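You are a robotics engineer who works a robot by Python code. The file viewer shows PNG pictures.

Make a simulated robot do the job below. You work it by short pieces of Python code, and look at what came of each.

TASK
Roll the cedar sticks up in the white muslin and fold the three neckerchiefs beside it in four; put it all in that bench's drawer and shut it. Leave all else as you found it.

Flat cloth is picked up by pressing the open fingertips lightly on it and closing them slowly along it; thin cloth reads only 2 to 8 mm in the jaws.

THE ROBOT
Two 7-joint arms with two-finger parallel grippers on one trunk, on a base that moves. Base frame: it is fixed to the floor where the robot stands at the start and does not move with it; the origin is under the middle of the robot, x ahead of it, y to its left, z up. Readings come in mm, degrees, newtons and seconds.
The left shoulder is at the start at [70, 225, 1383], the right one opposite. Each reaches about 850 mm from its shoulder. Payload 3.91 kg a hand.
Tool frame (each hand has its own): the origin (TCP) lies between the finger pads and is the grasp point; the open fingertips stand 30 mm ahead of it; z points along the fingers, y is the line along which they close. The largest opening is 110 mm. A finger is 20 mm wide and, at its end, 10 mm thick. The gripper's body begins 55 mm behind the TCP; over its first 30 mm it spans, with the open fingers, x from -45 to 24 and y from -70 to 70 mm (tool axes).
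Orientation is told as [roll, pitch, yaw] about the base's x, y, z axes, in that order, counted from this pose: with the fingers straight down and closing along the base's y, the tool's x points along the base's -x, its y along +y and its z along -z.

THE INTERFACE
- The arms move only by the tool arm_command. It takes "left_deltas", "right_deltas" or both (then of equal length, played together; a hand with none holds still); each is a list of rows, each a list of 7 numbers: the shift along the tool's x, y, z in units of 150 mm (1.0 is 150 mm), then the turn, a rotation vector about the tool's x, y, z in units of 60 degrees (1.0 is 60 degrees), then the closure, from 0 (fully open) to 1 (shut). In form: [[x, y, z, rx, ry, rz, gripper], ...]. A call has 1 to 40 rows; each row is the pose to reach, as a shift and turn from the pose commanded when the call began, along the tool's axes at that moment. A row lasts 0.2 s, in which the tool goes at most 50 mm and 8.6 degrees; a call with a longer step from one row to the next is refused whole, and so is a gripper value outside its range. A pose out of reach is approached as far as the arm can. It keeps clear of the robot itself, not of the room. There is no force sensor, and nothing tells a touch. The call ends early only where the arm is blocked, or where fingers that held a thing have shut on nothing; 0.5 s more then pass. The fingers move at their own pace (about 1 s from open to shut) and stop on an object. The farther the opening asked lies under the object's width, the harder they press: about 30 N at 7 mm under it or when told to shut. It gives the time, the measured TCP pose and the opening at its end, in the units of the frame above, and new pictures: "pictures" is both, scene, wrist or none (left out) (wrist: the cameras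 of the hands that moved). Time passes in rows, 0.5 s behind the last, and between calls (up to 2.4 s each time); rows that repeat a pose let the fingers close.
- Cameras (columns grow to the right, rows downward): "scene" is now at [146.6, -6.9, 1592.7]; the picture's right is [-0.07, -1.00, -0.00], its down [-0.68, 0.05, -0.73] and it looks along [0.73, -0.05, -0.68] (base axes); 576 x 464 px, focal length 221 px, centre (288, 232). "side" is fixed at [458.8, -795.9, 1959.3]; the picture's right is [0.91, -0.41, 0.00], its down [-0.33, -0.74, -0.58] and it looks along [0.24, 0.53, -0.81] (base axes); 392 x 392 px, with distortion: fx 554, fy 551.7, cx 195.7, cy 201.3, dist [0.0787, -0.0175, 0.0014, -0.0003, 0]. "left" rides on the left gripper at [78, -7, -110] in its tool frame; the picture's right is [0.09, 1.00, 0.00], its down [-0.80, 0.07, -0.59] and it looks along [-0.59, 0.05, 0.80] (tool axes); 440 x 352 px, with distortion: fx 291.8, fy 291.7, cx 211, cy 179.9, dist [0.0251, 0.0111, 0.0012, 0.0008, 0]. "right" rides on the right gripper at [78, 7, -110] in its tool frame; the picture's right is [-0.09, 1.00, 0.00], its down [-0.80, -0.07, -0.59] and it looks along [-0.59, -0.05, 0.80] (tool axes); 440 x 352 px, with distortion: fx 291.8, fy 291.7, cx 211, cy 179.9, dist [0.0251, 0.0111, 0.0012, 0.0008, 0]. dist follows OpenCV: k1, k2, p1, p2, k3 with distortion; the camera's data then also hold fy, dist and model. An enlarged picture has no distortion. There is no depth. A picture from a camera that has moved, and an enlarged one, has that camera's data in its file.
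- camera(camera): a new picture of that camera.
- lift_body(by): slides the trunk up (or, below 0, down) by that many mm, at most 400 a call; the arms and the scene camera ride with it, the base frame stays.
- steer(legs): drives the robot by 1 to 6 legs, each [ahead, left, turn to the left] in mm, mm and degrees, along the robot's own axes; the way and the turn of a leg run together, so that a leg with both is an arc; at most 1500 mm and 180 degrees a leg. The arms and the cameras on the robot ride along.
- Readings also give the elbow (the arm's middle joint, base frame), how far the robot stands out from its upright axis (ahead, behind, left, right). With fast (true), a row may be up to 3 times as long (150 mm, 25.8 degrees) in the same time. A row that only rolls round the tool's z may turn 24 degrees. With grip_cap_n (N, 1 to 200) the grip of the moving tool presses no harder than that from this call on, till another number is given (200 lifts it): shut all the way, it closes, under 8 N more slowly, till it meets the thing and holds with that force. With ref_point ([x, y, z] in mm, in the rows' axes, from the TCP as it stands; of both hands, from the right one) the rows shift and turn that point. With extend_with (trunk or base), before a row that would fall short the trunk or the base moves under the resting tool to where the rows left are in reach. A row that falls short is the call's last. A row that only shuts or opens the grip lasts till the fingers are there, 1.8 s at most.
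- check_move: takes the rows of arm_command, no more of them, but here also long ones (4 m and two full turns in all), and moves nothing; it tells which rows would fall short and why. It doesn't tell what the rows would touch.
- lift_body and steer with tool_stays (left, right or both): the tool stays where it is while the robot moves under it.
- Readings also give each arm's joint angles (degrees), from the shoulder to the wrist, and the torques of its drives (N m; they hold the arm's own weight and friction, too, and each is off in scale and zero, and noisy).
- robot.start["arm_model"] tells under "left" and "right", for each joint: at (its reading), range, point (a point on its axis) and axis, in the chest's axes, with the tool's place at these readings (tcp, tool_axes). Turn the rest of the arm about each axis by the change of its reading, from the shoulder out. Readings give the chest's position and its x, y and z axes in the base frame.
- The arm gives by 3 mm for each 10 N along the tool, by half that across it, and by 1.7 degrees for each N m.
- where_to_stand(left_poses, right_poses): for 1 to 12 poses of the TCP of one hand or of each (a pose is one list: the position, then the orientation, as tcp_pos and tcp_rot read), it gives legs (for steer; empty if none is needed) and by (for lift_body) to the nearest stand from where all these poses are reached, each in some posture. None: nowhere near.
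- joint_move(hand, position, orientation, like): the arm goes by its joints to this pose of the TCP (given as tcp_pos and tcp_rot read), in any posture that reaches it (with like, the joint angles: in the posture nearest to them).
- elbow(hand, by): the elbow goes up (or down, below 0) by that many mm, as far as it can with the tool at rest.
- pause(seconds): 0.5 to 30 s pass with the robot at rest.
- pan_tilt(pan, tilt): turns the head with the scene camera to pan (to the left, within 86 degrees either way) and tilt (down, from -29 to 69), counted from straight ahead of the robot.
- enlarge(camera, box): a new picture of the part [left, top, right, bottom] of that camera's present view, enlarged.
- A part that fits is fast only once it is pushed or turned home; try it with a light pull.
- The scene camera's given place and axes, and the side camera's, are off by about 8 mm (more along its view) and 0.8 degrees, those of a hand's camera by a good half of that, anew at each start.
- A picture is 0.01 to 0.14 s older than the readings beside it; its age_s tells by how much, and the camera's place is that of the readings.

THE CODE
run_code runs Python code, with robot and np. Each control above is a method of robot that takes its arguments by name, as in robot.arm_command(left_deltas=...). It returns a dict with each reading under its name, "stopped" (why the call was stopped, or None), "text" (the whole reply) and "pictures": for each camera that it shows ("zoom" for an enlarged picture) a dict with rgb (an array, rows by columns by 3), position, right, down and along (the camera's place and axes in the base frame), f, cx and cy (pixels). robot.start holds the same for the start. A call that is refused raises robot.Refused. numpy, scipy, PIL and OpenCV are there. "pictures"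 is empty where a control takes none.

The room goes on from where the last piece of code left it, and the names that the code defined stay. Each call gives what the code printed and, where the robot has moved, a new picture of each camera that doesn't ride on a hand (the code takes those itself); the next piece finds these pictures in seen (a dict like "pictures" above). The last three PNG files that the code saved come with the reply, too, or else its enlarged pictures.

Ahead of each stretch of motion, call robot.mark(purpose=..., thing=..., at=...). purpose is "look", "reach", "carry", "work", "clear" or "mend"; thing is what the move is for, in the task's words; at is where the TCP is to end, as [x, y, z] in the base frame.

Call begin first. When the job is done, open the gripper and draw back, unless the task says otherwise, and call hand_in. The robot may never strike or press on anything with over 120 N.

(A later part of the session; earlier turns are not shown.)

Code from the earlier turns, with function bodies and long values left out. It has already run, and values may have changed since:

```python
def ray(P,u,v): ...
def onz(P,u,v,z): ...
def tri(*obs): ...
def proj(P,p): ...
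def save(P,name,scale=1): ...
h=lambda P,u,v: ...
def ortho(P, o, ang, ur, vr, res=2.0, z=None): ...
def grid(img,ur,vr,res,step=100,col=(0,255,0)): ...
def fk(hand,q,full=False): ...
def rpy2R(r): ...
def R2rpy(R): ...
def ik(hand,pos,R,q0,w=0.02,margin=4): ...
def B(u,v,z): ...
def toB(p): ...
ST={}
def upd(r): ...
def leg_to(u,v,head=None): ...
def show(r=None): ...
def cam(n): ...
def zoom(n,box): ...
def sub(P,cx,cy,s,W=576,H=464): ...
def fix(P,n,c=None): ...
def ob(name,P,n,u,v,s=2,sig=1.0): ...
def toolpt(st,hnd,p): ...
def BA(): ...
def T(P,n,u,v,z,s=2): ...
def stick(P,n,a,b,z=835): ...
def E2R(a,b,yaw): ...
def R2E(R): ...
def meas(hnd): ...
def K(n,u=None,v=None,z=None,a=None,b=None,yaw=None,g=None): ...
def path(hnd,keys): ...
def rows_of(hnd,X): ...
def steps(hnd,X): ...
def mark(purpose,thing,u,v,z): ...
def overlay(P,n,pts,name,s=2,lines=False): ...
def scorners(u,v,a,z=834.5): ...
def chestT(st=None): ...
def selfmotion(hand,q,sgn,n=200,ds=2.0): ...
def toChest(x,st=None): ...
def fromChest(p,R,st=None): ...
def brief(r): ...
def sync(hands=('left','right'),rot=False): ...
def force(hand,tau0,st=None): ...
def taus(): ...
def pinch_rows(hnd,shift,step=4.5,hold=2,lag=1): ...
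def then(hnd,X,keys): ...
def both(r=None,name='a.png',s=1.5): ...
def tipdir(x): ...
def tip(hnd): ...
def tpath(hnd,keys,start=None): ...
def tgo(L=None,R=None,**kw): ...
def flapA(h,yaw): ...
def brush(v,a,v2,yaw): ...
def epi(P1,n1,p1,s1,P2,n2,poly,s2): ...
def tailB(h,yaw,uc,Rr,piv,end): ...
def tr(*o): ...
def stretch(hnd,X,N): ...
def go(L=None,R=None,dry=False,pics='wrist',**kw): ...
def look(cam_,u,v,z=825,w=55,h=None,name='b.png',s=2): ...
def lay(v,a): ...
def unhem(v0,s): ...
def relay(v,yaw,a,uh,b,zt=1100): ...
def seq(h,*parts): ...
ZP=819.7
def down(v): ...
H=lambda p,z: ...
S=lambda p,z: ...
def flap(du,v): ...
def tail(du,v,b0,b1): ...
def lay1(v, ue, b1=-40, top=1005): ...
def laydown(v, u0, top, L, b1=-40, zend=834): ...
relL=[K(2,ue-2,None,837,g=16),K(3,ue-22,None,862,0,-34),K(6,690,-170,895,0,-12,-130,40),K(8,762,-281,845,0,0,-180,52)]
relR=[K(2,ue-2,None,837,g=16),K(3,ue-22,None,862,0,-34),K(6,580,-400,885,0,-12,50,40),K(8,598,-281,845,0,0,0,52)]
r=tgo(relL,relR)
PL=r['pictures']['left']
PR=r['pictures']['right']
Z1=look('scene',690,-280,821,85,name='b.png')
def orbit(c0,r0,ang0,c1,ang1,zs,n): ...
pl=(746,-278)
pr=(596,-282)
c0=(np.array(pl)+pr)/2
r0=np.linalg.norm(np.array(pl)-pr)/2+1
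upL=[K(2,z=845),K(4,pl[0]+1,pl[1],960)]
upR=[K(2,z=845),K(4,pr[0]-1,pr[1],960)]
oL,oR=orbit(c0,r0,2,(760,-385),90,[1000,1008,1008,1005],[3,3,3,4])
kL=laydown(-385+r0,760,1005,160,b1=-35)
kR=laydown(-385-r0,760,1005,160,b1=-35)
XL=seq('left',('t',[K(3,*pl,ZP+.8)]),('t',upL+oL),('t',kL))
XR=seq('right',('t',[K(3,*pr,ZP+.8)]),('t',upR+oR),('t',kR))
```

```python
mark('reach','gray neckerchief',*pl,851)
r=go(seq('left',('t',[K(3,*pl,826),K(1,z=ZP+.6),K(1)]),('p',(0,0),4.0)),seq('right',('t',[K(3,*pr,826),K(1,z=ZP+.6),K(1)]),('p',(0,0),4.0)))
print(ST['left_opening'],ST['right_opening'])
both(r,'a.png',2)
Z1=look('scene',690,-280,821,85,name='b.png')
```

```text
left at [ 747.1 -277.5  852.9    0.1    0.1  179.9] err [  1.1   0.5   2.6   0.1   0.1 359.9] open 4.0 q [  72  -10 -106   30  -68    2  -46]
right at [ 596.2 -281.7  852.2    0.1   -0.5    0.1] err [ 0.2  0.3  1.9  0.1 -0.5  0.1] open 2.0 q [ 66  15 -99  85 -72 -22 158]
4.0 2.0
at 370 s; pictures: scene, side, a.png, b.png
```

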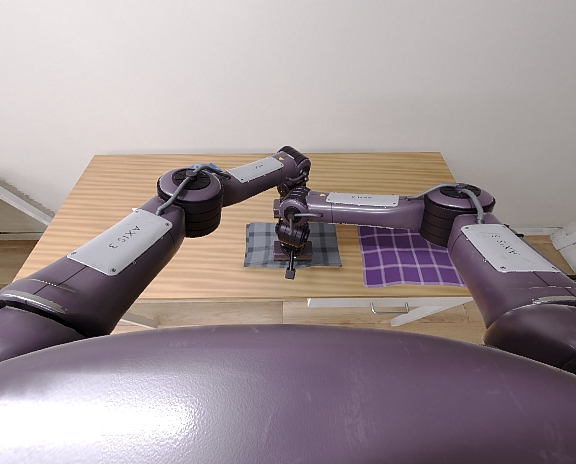

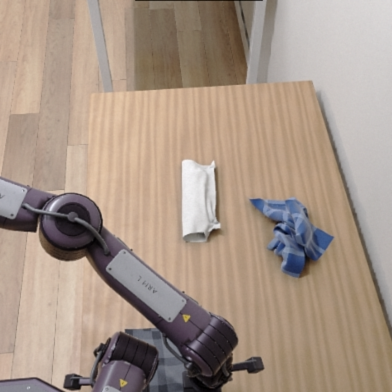

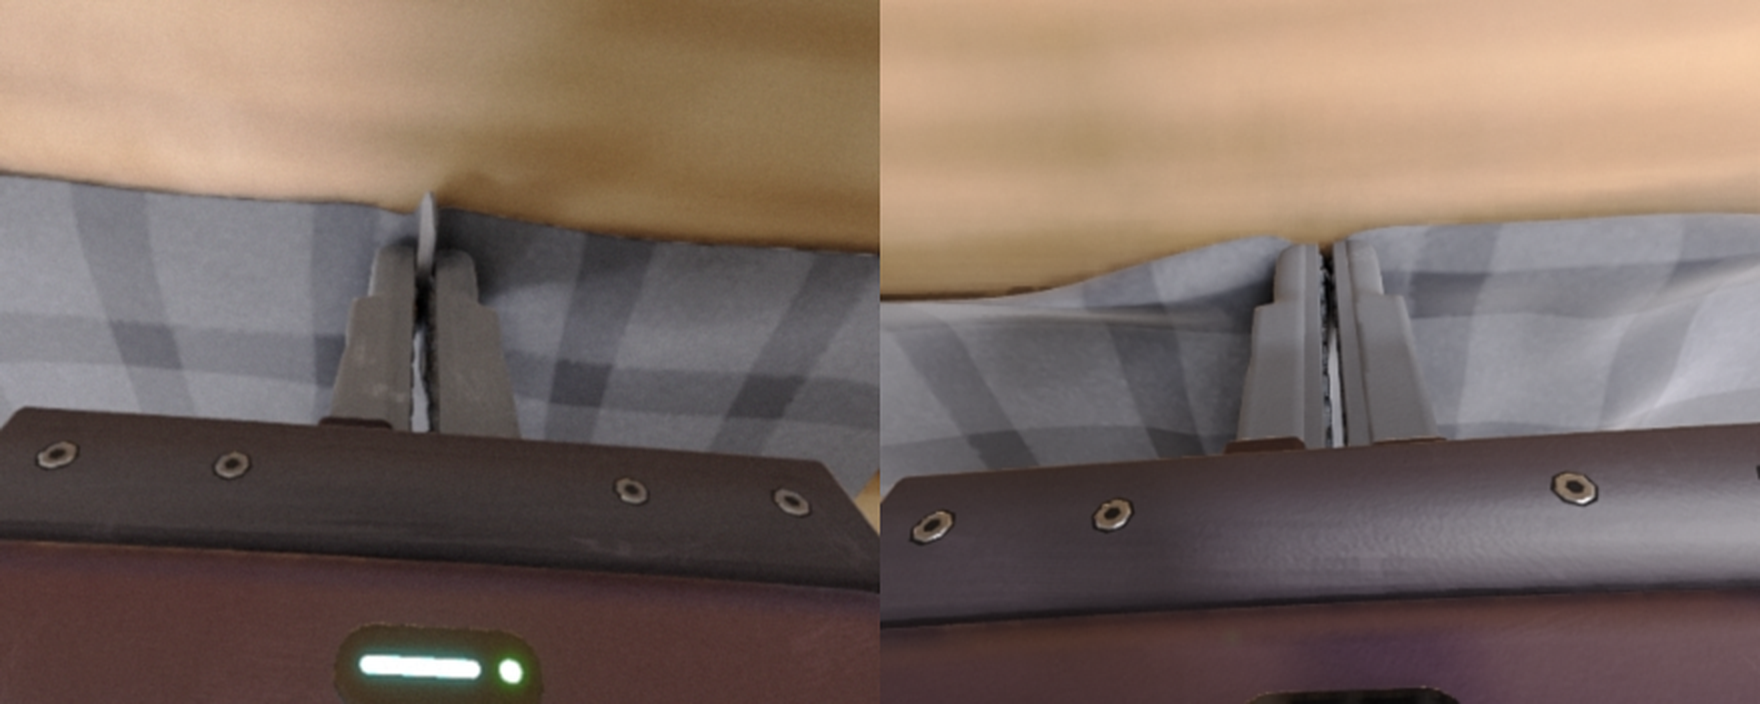

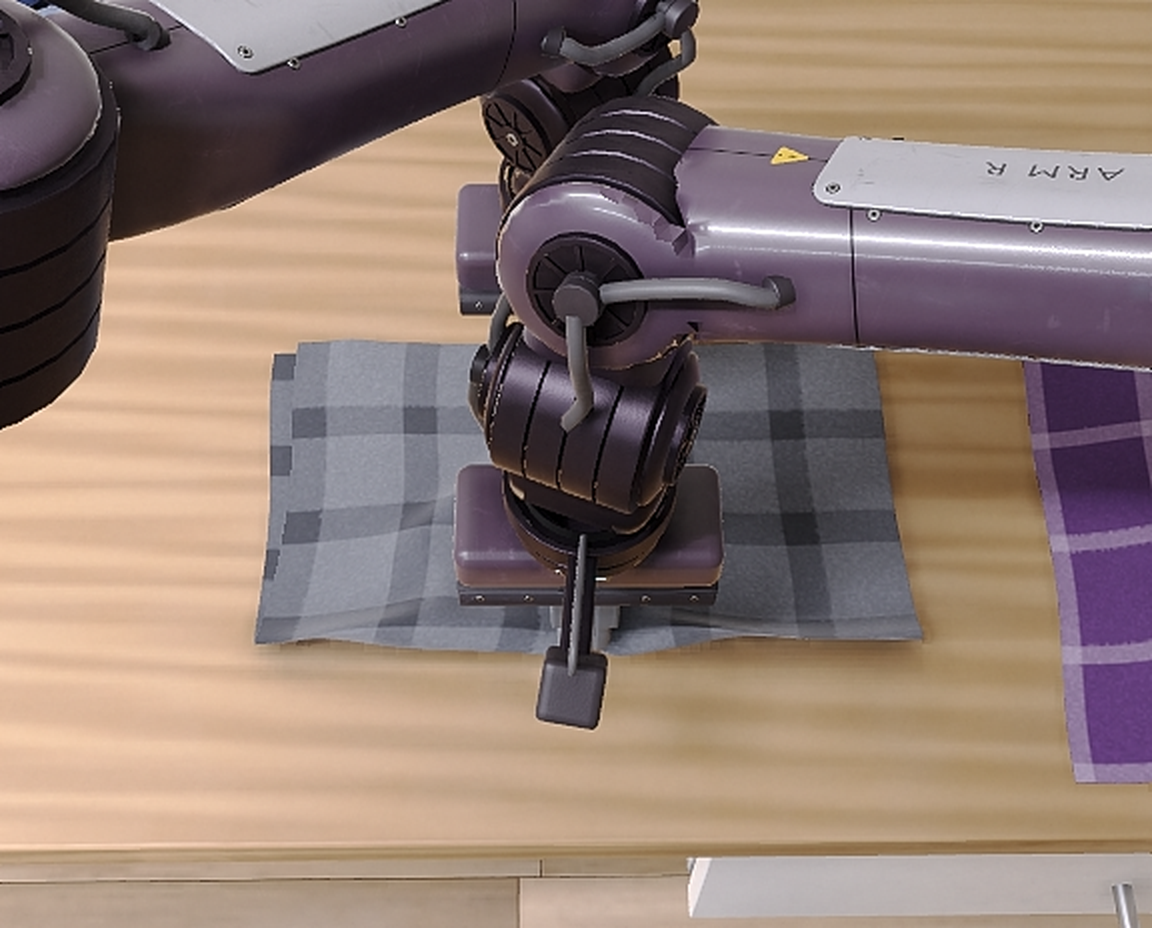

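```python
oL,oR=orbit(c0,r0,2,(760,-402),90,[1000,1008,1008,1005],[3,3,3,4])
mark('work','gray neckerchief',760,-402+r0,1035)
r=tgo(upL+oL,upR+oR)
both(r,'a.png',2); show()
Z1=look('scene',750,-400,920,80,name='b.png')
```

```text
stretched to 23
left at [ 759.6 -325.4 1036.    -0.1    0.1  -90. ] err [-0.4  0.6  1.  -0.1  0.1 -0. ] open 3.6 q [  98  -13 -116   46  -75   25   60]
right at [ 759.3 -477.1 1035.6   -0.     0.1   90. ] err [-0.7  0.9  0.6 -0.   0.1 -0. ] open 2.0 q [ 110   28 -128   80  -65   22   51]
left [ 759.6 -325.4 1036. ] [ -0.1  -0.1 -90. ] open 3.6 q [  98.  -13. -116.   46.  -75.   25.   60.] elb [ 547. -125. 1354.]
right [ 759.3 -477.1 1035.6] [ 0.1  0.  90. ] open 2.0 q [ 110.   28. -128.   80.  -65.   22.   51.] elb [ 518. -617. 1403.]
t 375.3 base [ 190.4 -264.3] -19.6 chest z 1321.7 stopped None
at 376 s; pictures: scene, side, a.png, b.png
```

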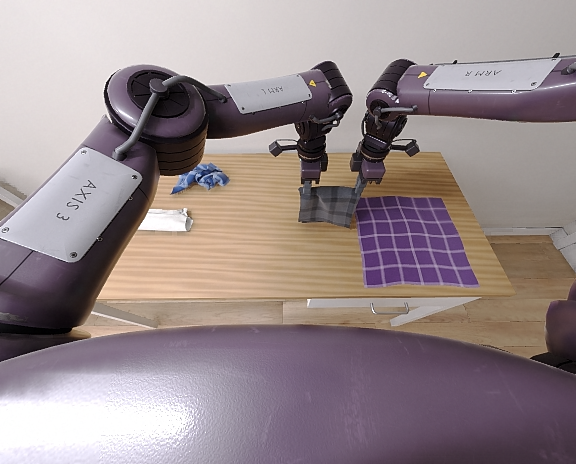

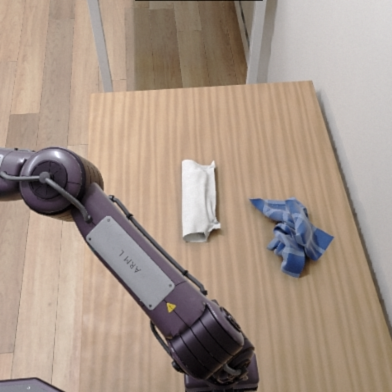

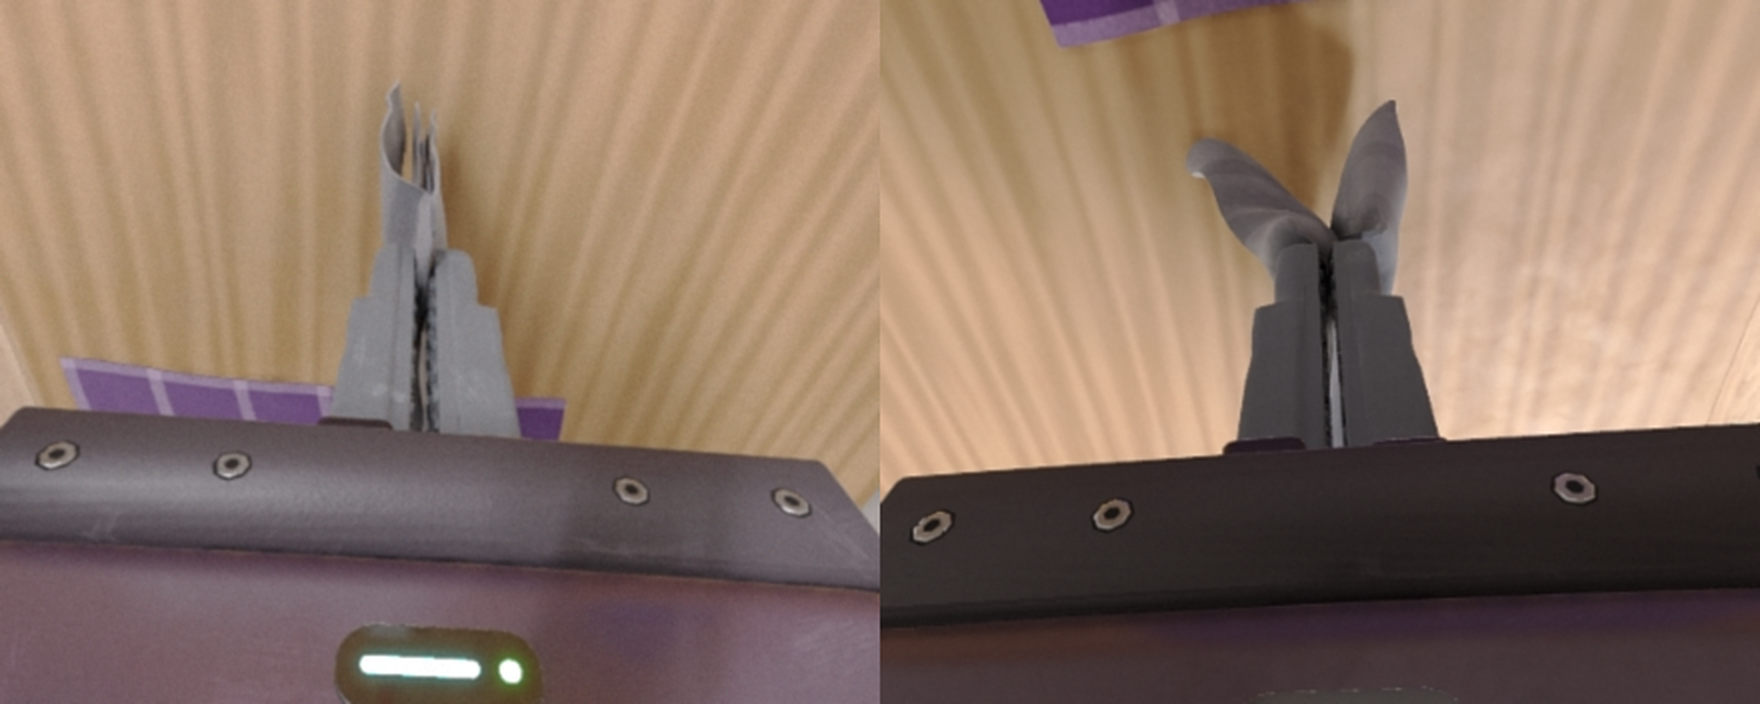

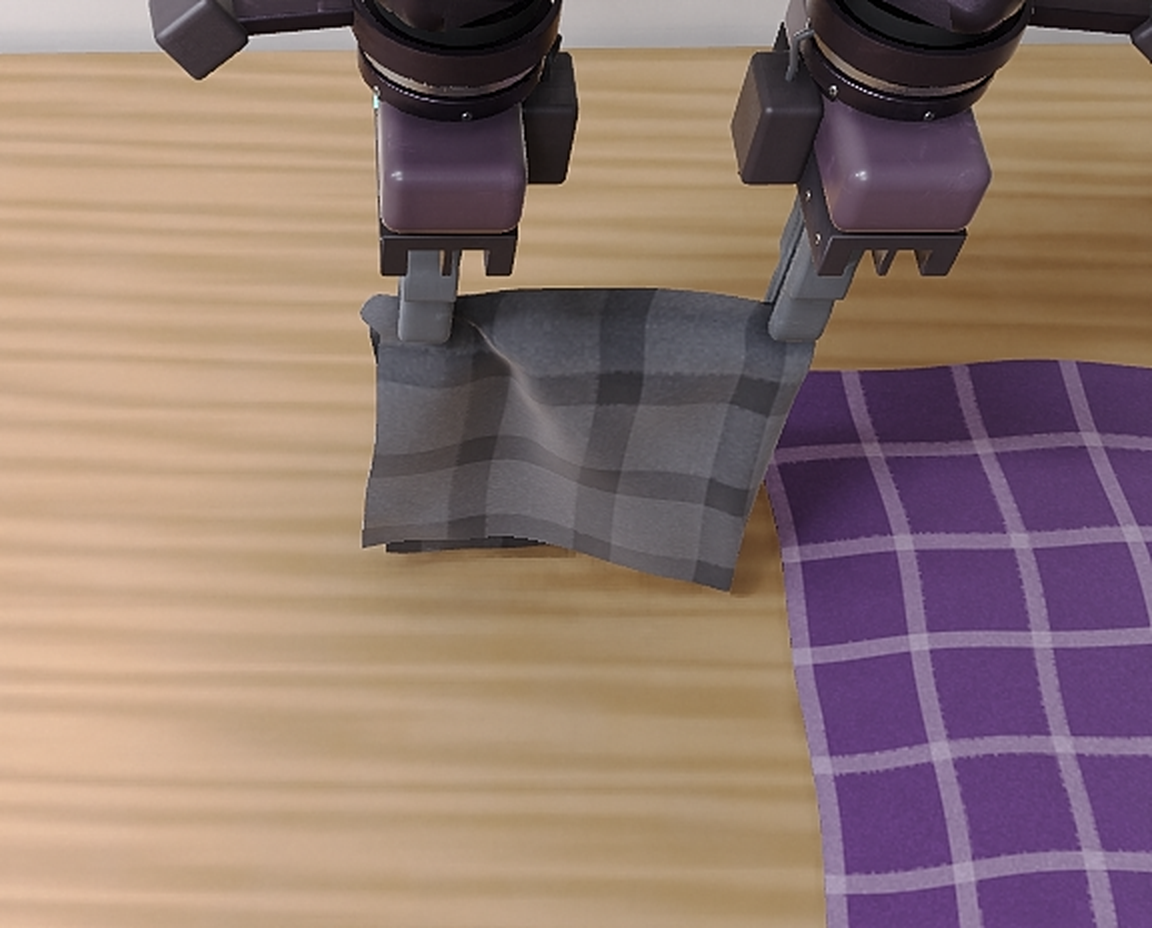

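```python
def lay2(v,u0,L,b1=-35,zb=821,zend=14,drag=0):
    zt=zb+L
    return [K(3,u0-16,v,zt+6,0,-2),K(3,u0-62-drag,v,zt-11,0,-8),K(3,u0-52-drag-L*.42,v,zt-L*.40,0,-18),K(3,u0-50-drag-L*.76,v,zt-L*.75,0,b1+8),K(3,u0-44-drag-L,v,zb+zend,0,b1)]
kL=lay2(-402+r0+1.5,760,162); kR=lay2(-402-r0-1.5,760,162)
tgo(kL,kR,dry=True)
mark('work','gray neckerchief',537,-325,859)
r=tgo(kL,kR)
both(r,'a.png',2); show()
Z1=look('scene',640,-400,821,70,name='b.png')
```

```text
15 rows {'left': (np.float64(29.8), np.float64(3.6)), 'right': (np.float64(29.8), np.float64(3.6))}
every row is in reach
left at [ 534.8 -324.1  860.1   -0.4  -35.   -90.1] err [-2.   0.4  0.5 -0.4  0.  -0.1] open 3.6 q [  74  -12 -126   95  -74  -51  116]
right at [ 535.9 -479.2  860.5    0.3  -34.9   90.1] err [-0.9  0.3  0.9  0.3  0.1  0.1] open 2.0 q [  66   63 -134  124   17  -56    4]
left [ 534.8 -324.1  860.1] [ 35.   -0.3 -90.1] open 3.6 q [  74.  -12. -126.   95.  -74.  -51.  116.] elb [ 535. -119. 1231.]
right [ 535.9 -479.2  860.5] [-34.9  -0.2  90.1] open 2.0 q [  66.   63. -134.  124.   17.  -56.    4.] elb [ 387. -750. 1248.]
t 380.6 base [ 190.4 -264.3] -19.6 chest z 1321.7 stopped None
at 381 s; pictures: scene, side, a.png, b.png
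```

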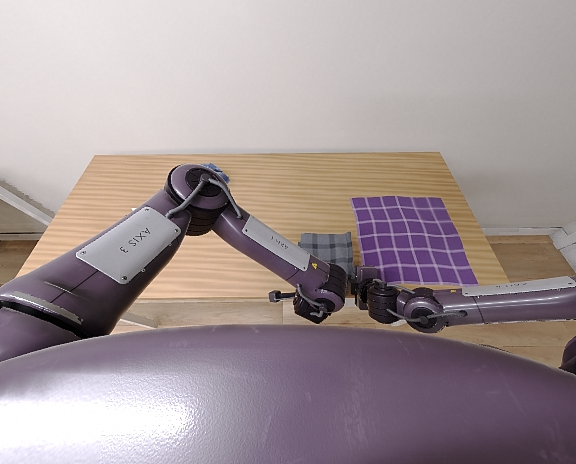

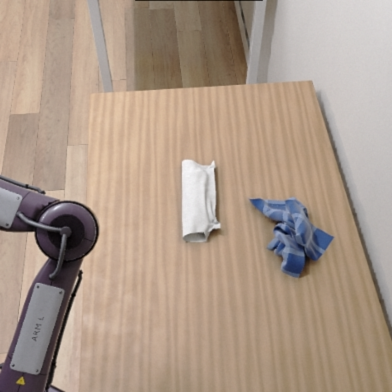

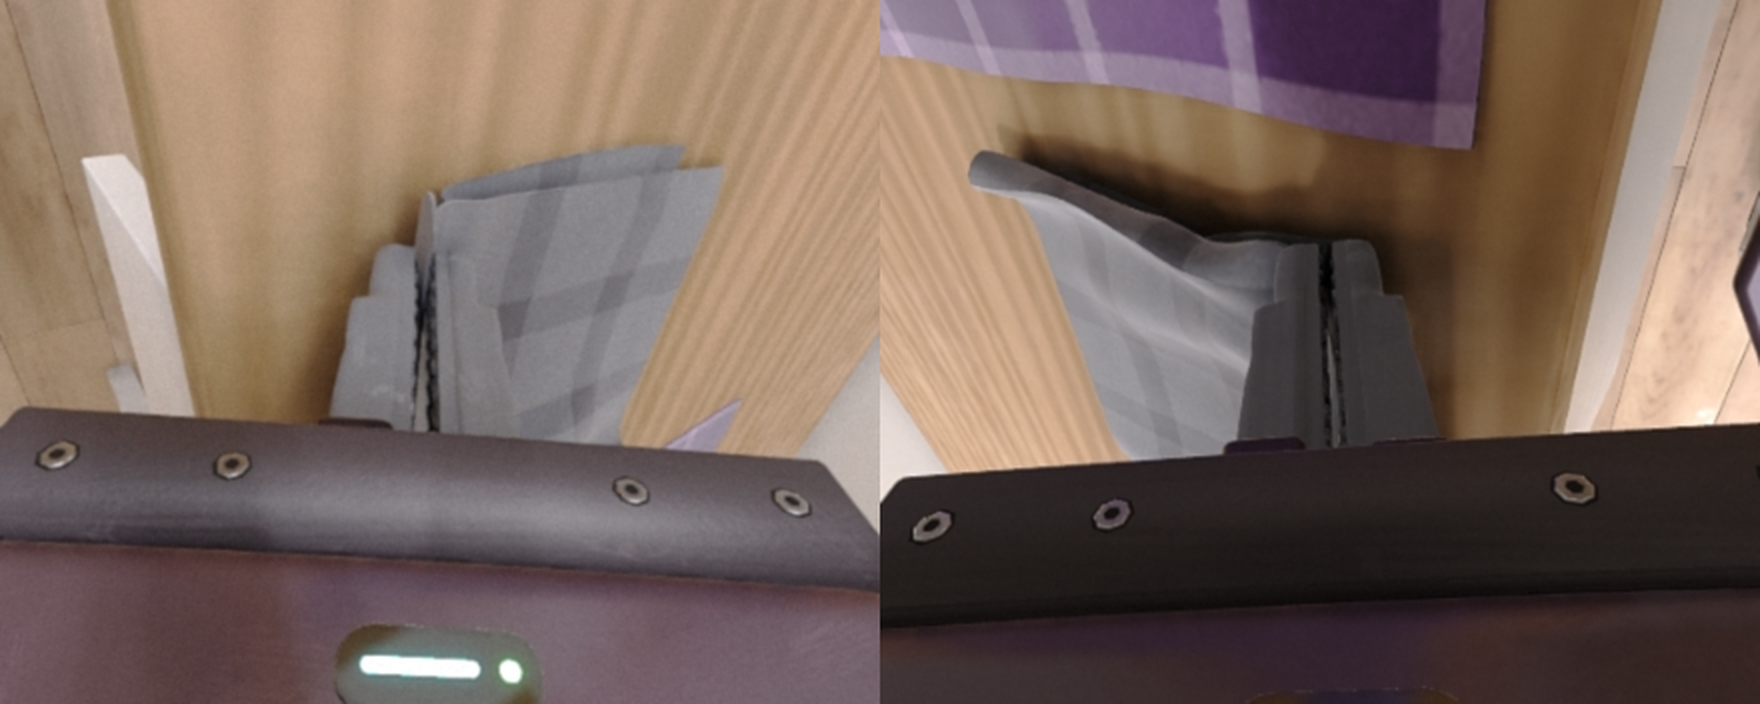

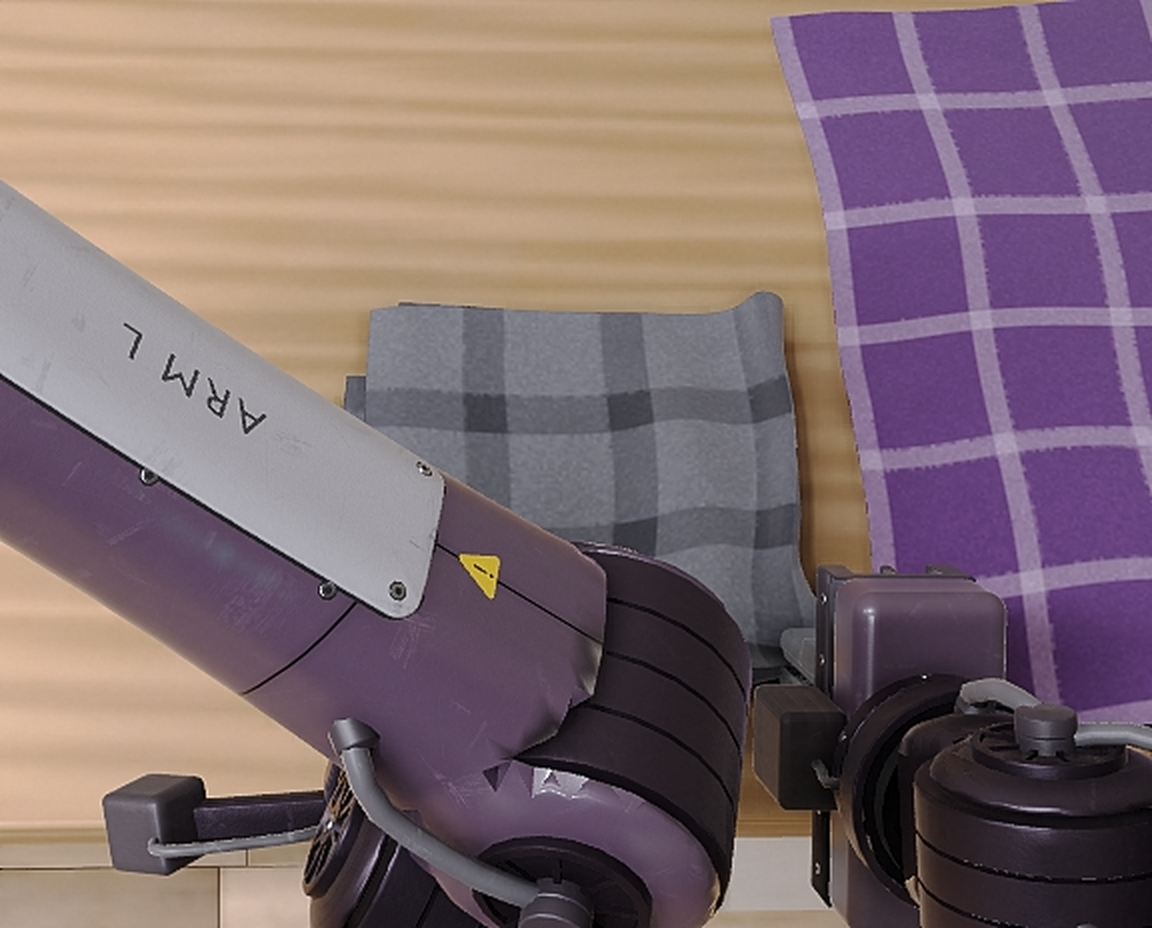

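```python
PL=r['pictures']['left']; PR=r['pictures']['right']
for p in [(685,147),(723,167),(545,163),(572,157),(635,148),(668,146)]: print(p,T(PL,'left',*p,823))
save(zoom('left',[210,40,390,184]),'a.png',2.5)
save(zoom('right',[20,40,220,200]),'c.png',2.5)
Z2=look('scene',690,-330,821,25,name='b.png')
```

```text
(685, 147) [ 681.4 -306.2  823. ]
(723, 167) [ 715.1 -318.   823. ]
(545, 163) [ 606.3 -303.2  823. ]
(572, 157) [ 618.3 -302.7  823. ]
(635, 148) [ 650.4 -303.3  823. ]
(668, 146) [ 670.  -304.7  823. ]
at 381 s; pictures: a.png, c.png, b.png
```

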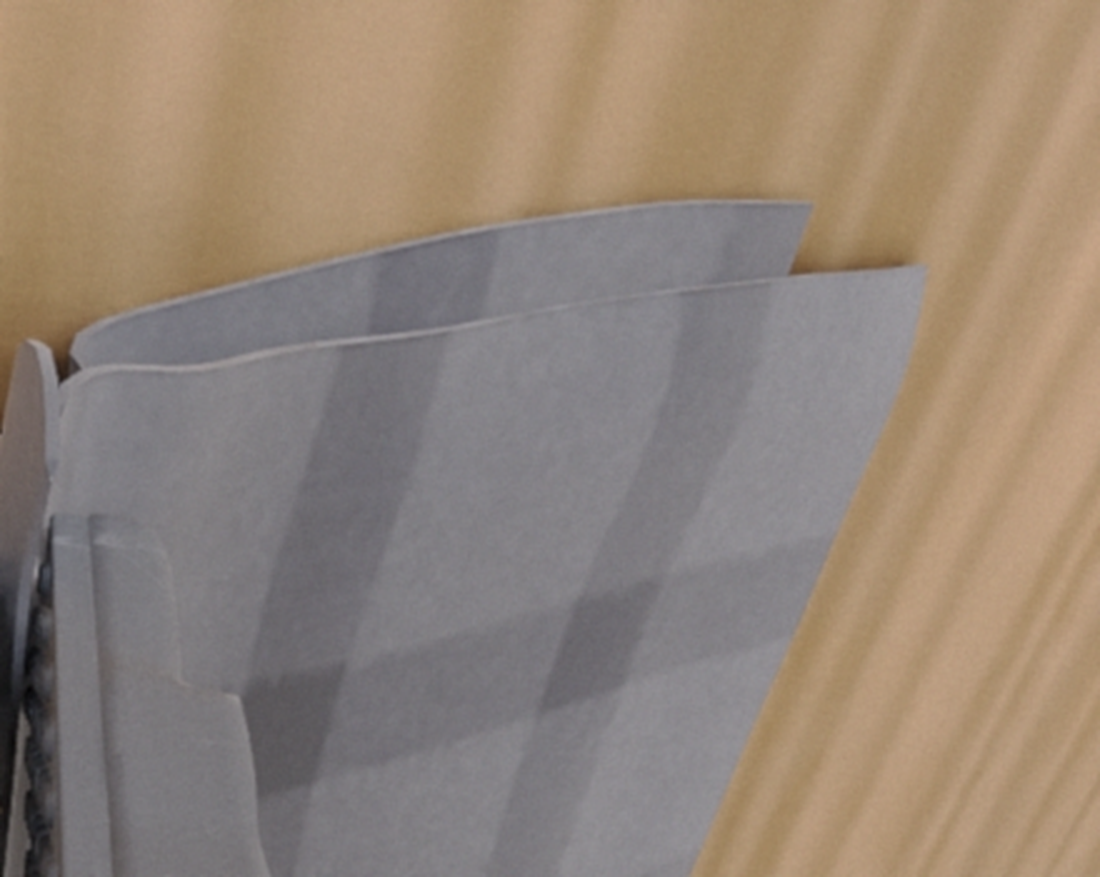

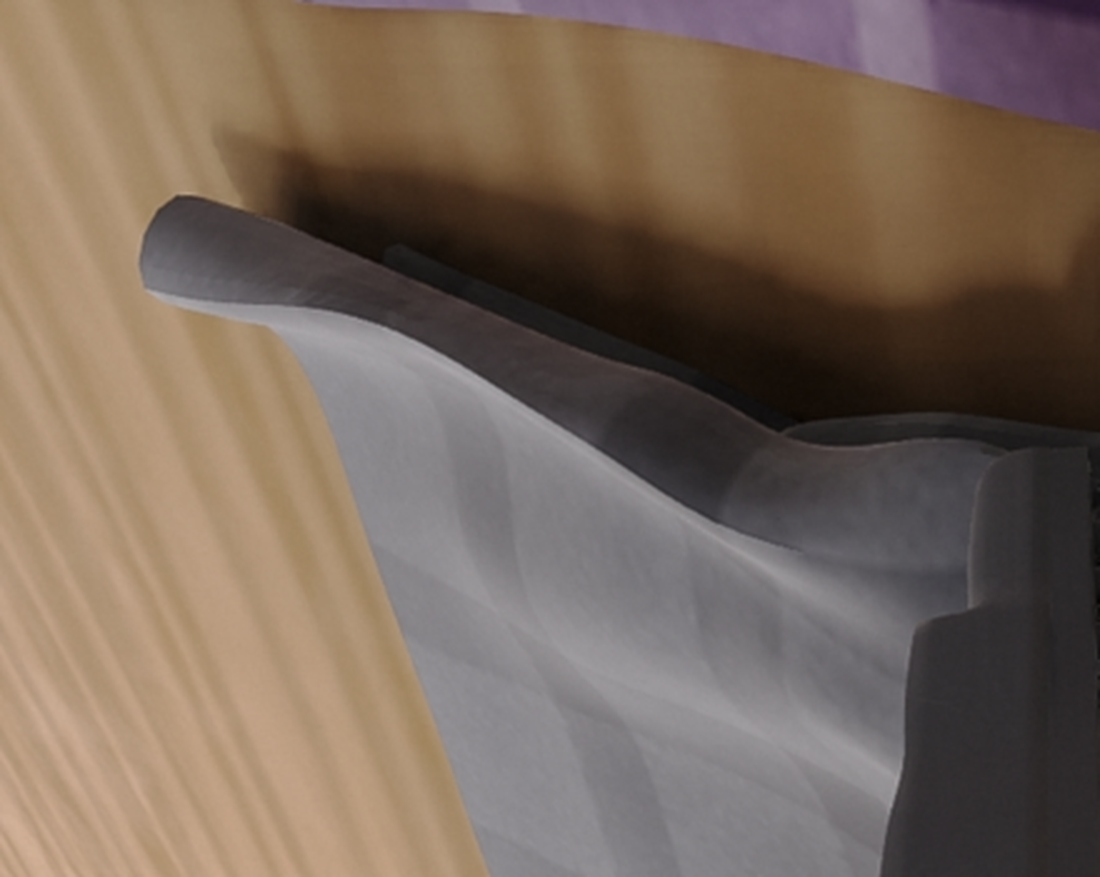

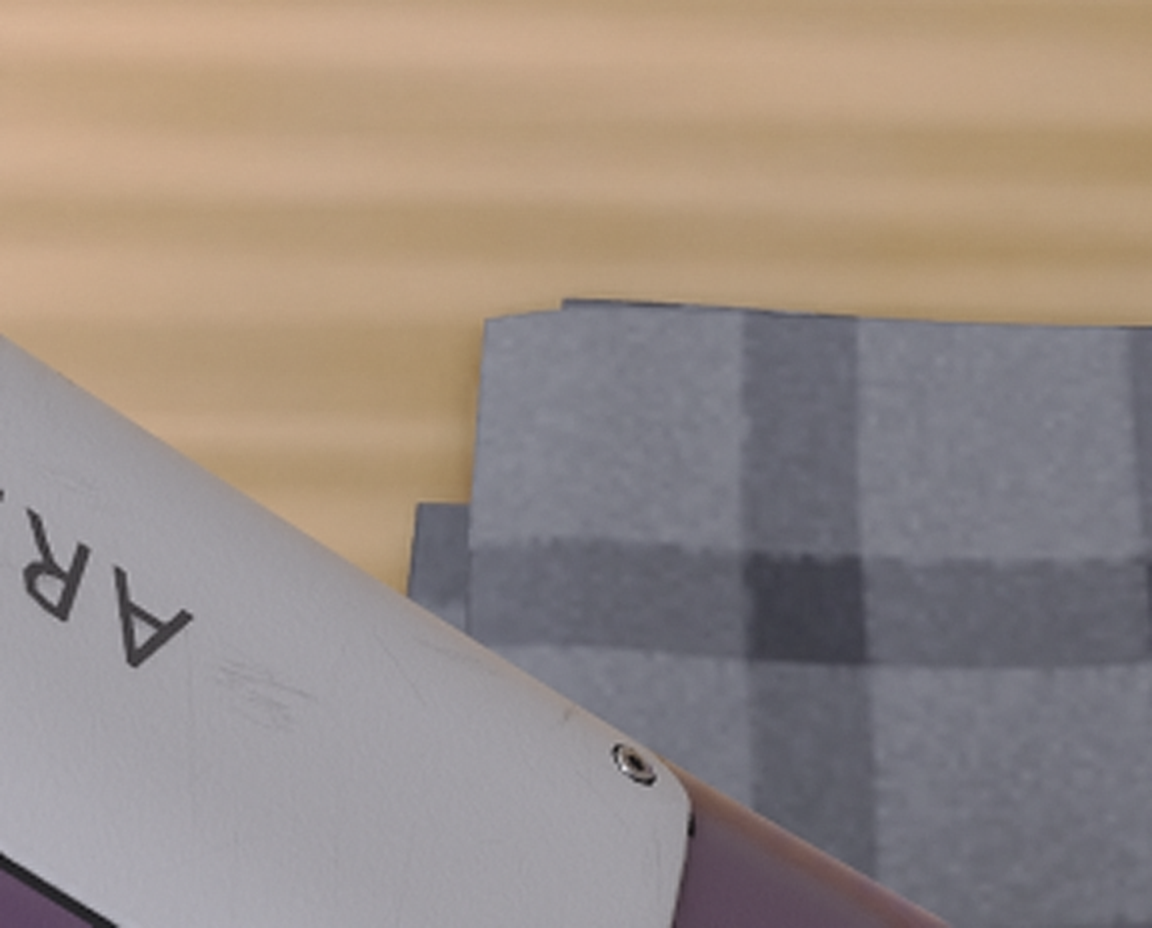

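```python
kL=[K(4,538,None,833,0,-40)]; kR=[K(4,538,None,833,0,-40)]
tgo(kL,kR,dry=True)
mark('work','gray neckerchief',519,-325,856)
r=tgo(kL,kR)
both(r,'a.png',2); show()
PL=r['pictures']['left']; PR=r['pictures']['right']
```

```text
4 rows {'left': (np.float64(6.3), np.float64(1.7)), 'right': (np.float64(6.3), np.float64(1.7))}
every row is in reach
left at [ 516.6 -324.1  856.4   -0.2  -40.   -90.3] err [-2.1  0.3  0.4 -0.2  0.  -0.3] open 3.6 q [  70  -17 -128   92  -83  -57  126]
right at [ 517.9 -478.8  857.4    0.3  -39.6   90.5] err [-0.8  0.8  1.4  0.3  0.4  0.5] open 2.0 q [  57   60 -137  123   45  -55  -17]
left [ 516.6 -324.1  856.4] [ 40.    0.  -90.2] open 3.6 q [  70.  -17. -128.   92.  -83.  -57.  126.] elb [ 520. -142. 1212.]
right [ 517.9 -478.8  857.4] [-39.6   0.   90.4] open 2.0 q [  57.   60. -137.  123.   45.  -55.  -17.] elb [ 384. -743. 1222.]
t 381.9 base [ 190.4 -264.3] -19.6 chest z 1321.6 stopped None
at 382 s; pictures: scene, side, a.png
```

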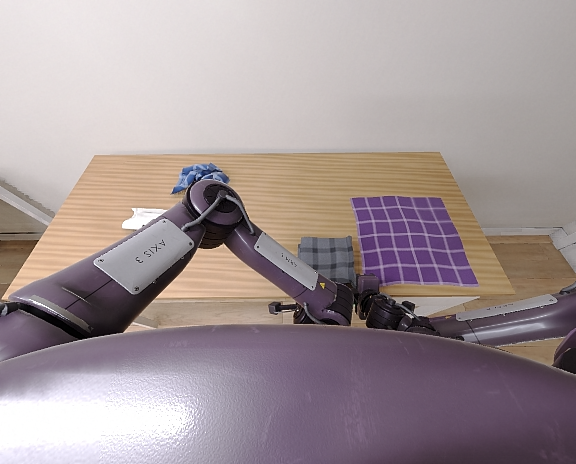

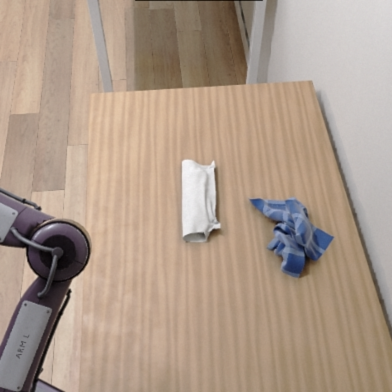

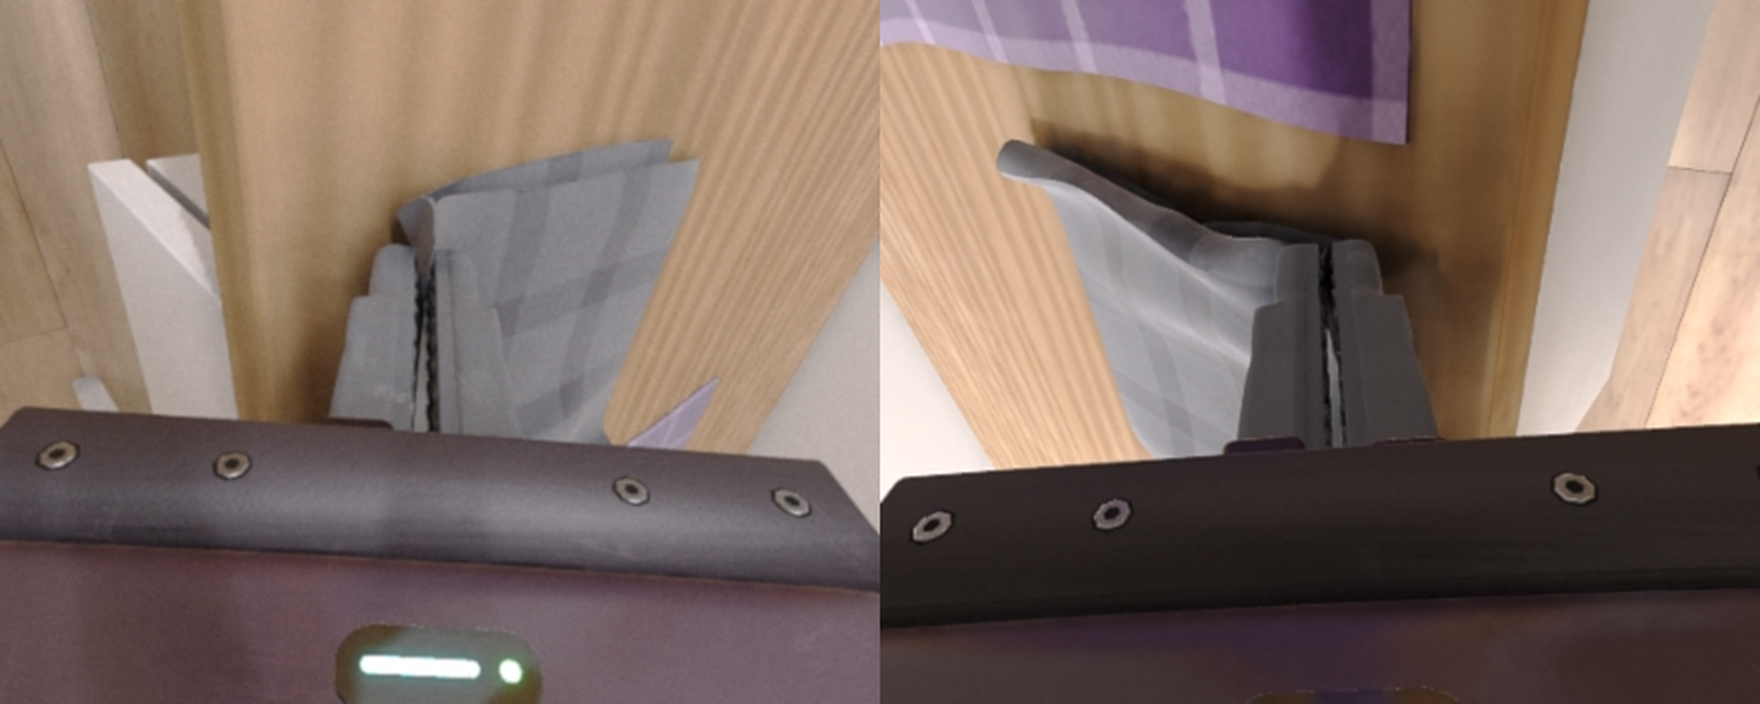

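```python
for p in [(672,141),(698,160)]: print(p,T(PL,'left',*p,823))
relL=[K(2,536,None,837,g=18),K(3,520,None,862,0,-32),K(8,640,-130,930,0,-10,-90,40)]
relR=[K(2,536,None,837,g=18),K(3,520,None,862,0,-32),K(8,640,-560,930,0,-10,90,40)]
relR[-1]=K(8,640,-530,930,0,-10,90,40)
tgo(relL,relR,dry=True)
mark('clear','gray neckerchief',635,-130,960)
r=tgo(relL,relR); show()
Z1=look('scene',620,-400,821,55,name='b.png')
Zb=look('scene',980,80,830,42,name='a.png')
Zs=look('side',980,80,830,62,name='c.png')
```

```text
(672, 141) [ 673.5 -307.2  823. ]
(698, 160) [ 702.3 -318.8  823. ]
13 rows {'left': (np.float64(44.5), np.float64(3.7)), 'right': (np.float64(28.1), np.float64(3.7))}
every row is in reach
left at [ 634.7 -129.6  959.3   -0.2  -10.3  -90. ] err [-0.1  0.4 -0.2 -0.2 -0.3  0. ] open 38.9 q [ 102   33 -125  112  -57  -11   76]
right at [ 634.2 -529.2  960.4   -0.   -10.    90. ] err [-0.5  0.8  0.9 -0.   0.   0. ] open 38.9 q [ 72  63 -88 112 -73 -20  45]
left [ 634.7 -129.6  959.3] [ 10.3  -0.2 -90. ] open 38.9 q [ 102.   33. -125.  112.  -57.  -11.   76.] elb [ 517.  110. 1366.]
right [ 634.2 -529.2  960.4] [-10.   0.  90.] open 38.9 q [ 72.  63. -88. 112. -73. -20.  45.] elb [ 405. -746. 1275.]
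t 385.9 base [ 190.4 -264.3] -19.6 chest z 1321.6 stopped None
at 386 s; pictures: scene, side, b.png, a.png, c.png
```

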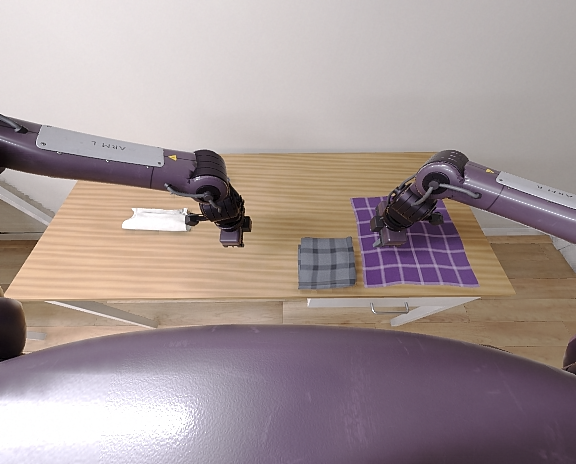

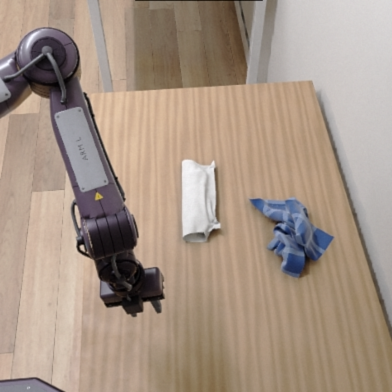

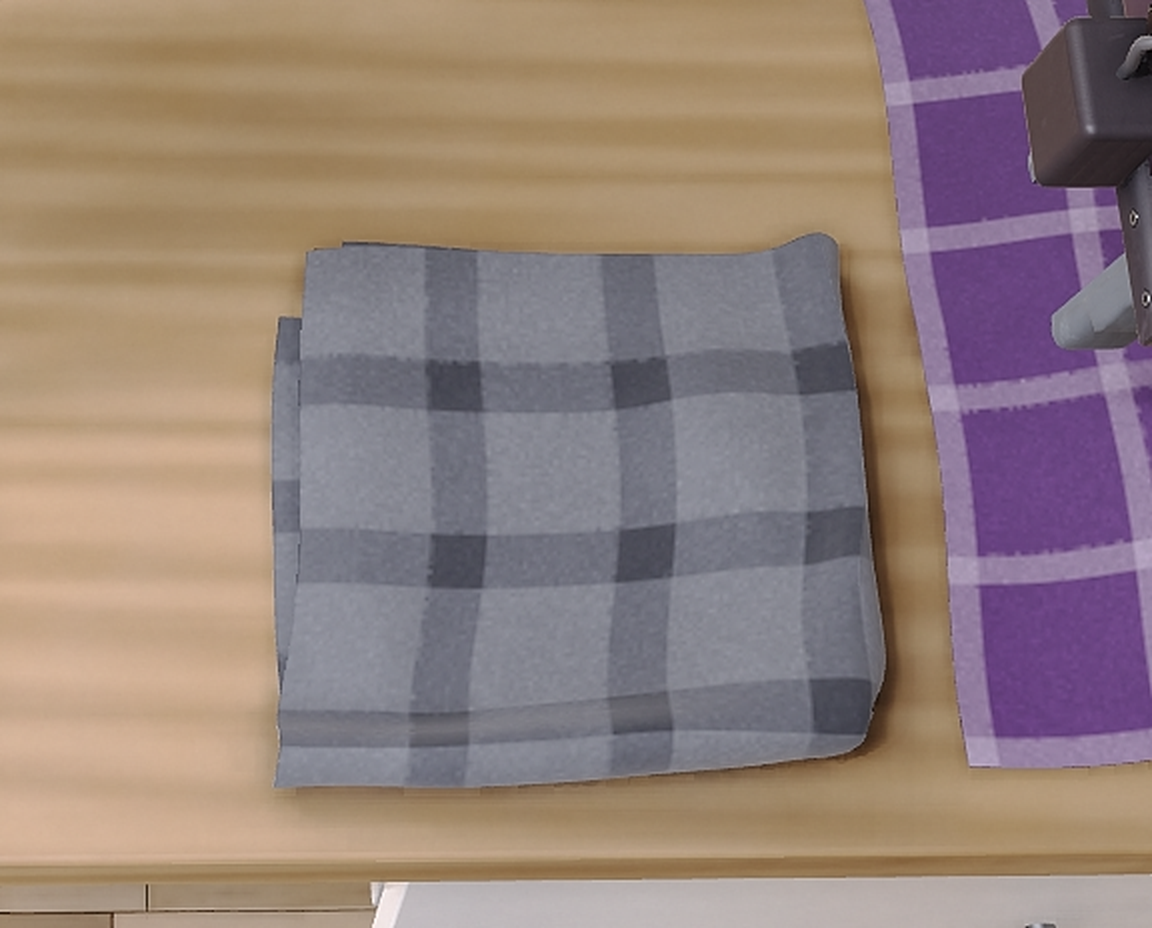

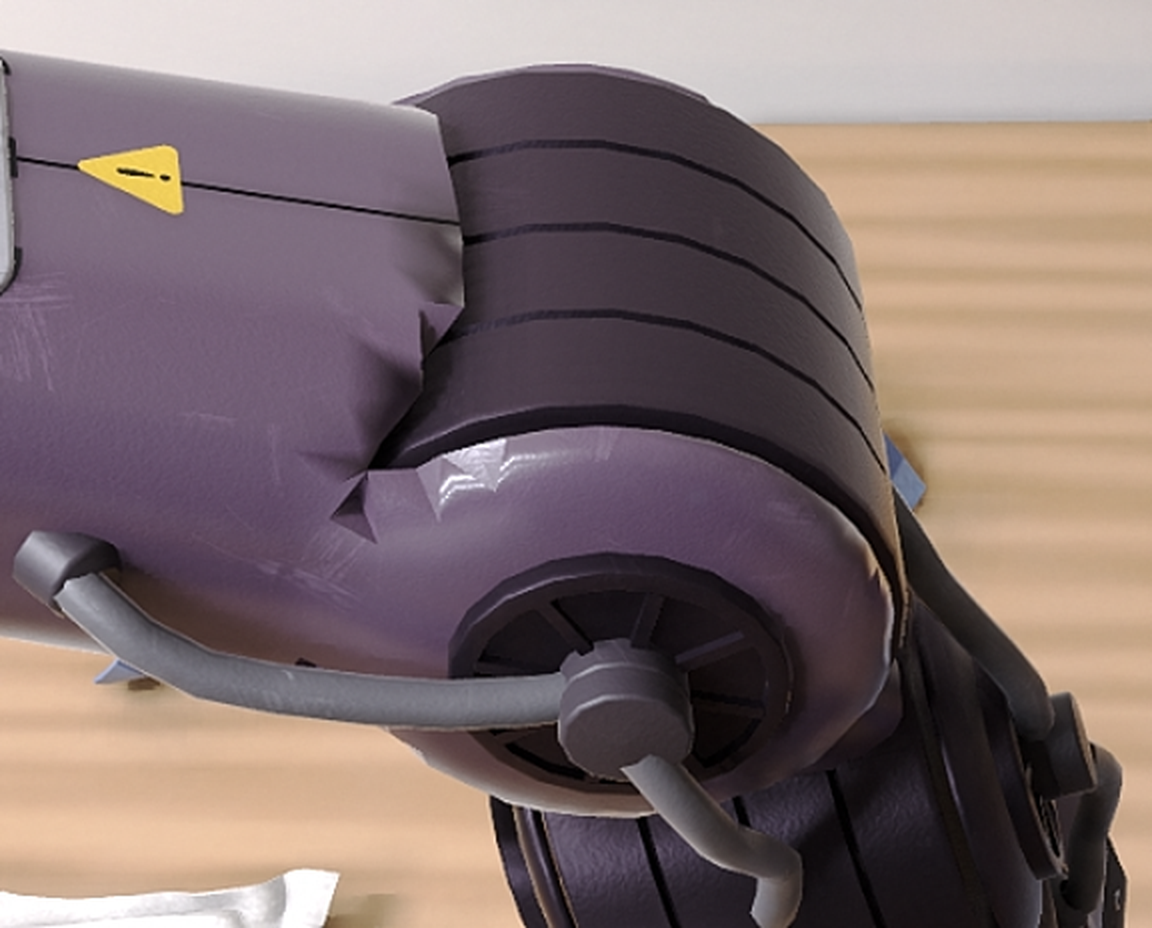

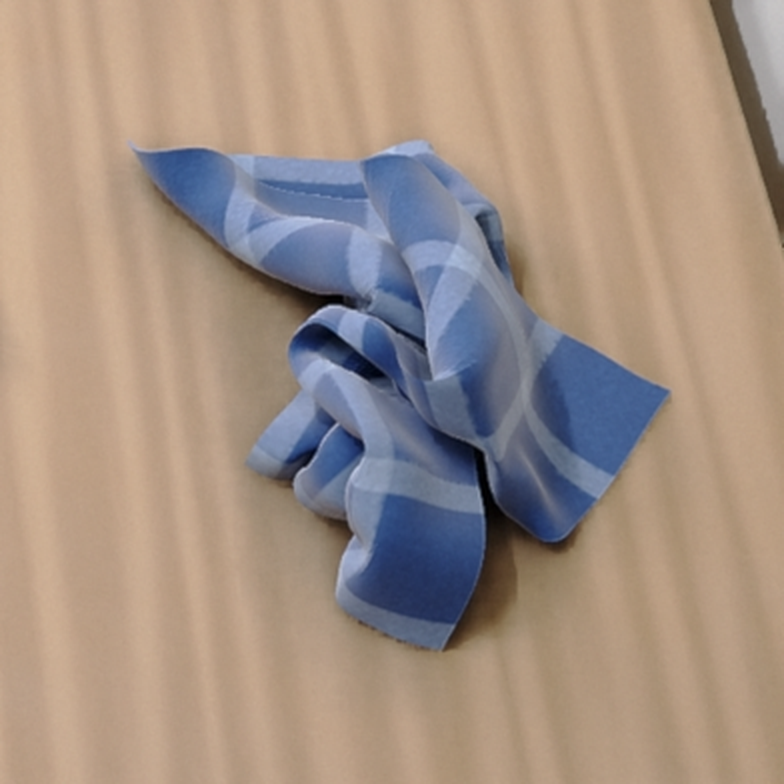

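```python
print('gray',[T(Z1,'scene',*p,826) for p in [(308,251),(835,235),(862,750),(274,787),(280,318)]])
Zg=Z1
mark('reach','blue neckerchief',755,245,960)
r=upd(robot.steer(legs=[leg_to(310,110)])); sync(rot=True); show()
Zb=look('scene',970,90,830,42,name='a.png')
Zs=look('side',980,80,830,62,name='c.png')
```

```text
gray [array([ 698.1, -314.3,  826. ]), array([ 704.7, -494.6,  826. ]), array([ 525.6, -476.8,  826. ]), array([ 513.9, -299.1,  826. ]), array([ 672.3, -304.2,  826. ])]
left [753.5 248.9 959.2] [ 10.3  -0.2 -89.5] open 38.9 q [ 102.   33. -125.  112.  -57.  -11.   76.] elb [ 634.  487. 1366.]
right [ 756.4 -151.2  960.7] [-10.    0.1  90.5] open 38.9 q [ 72.  63. -88. 112. -73. -20.  45.] elb [ 529. -372. 1275.]
t 388.9 base [314.  111.2] -19.1 chest z 1321.6 stopped None
at 389 s; pictures: scene, side, a.png, c.png
```

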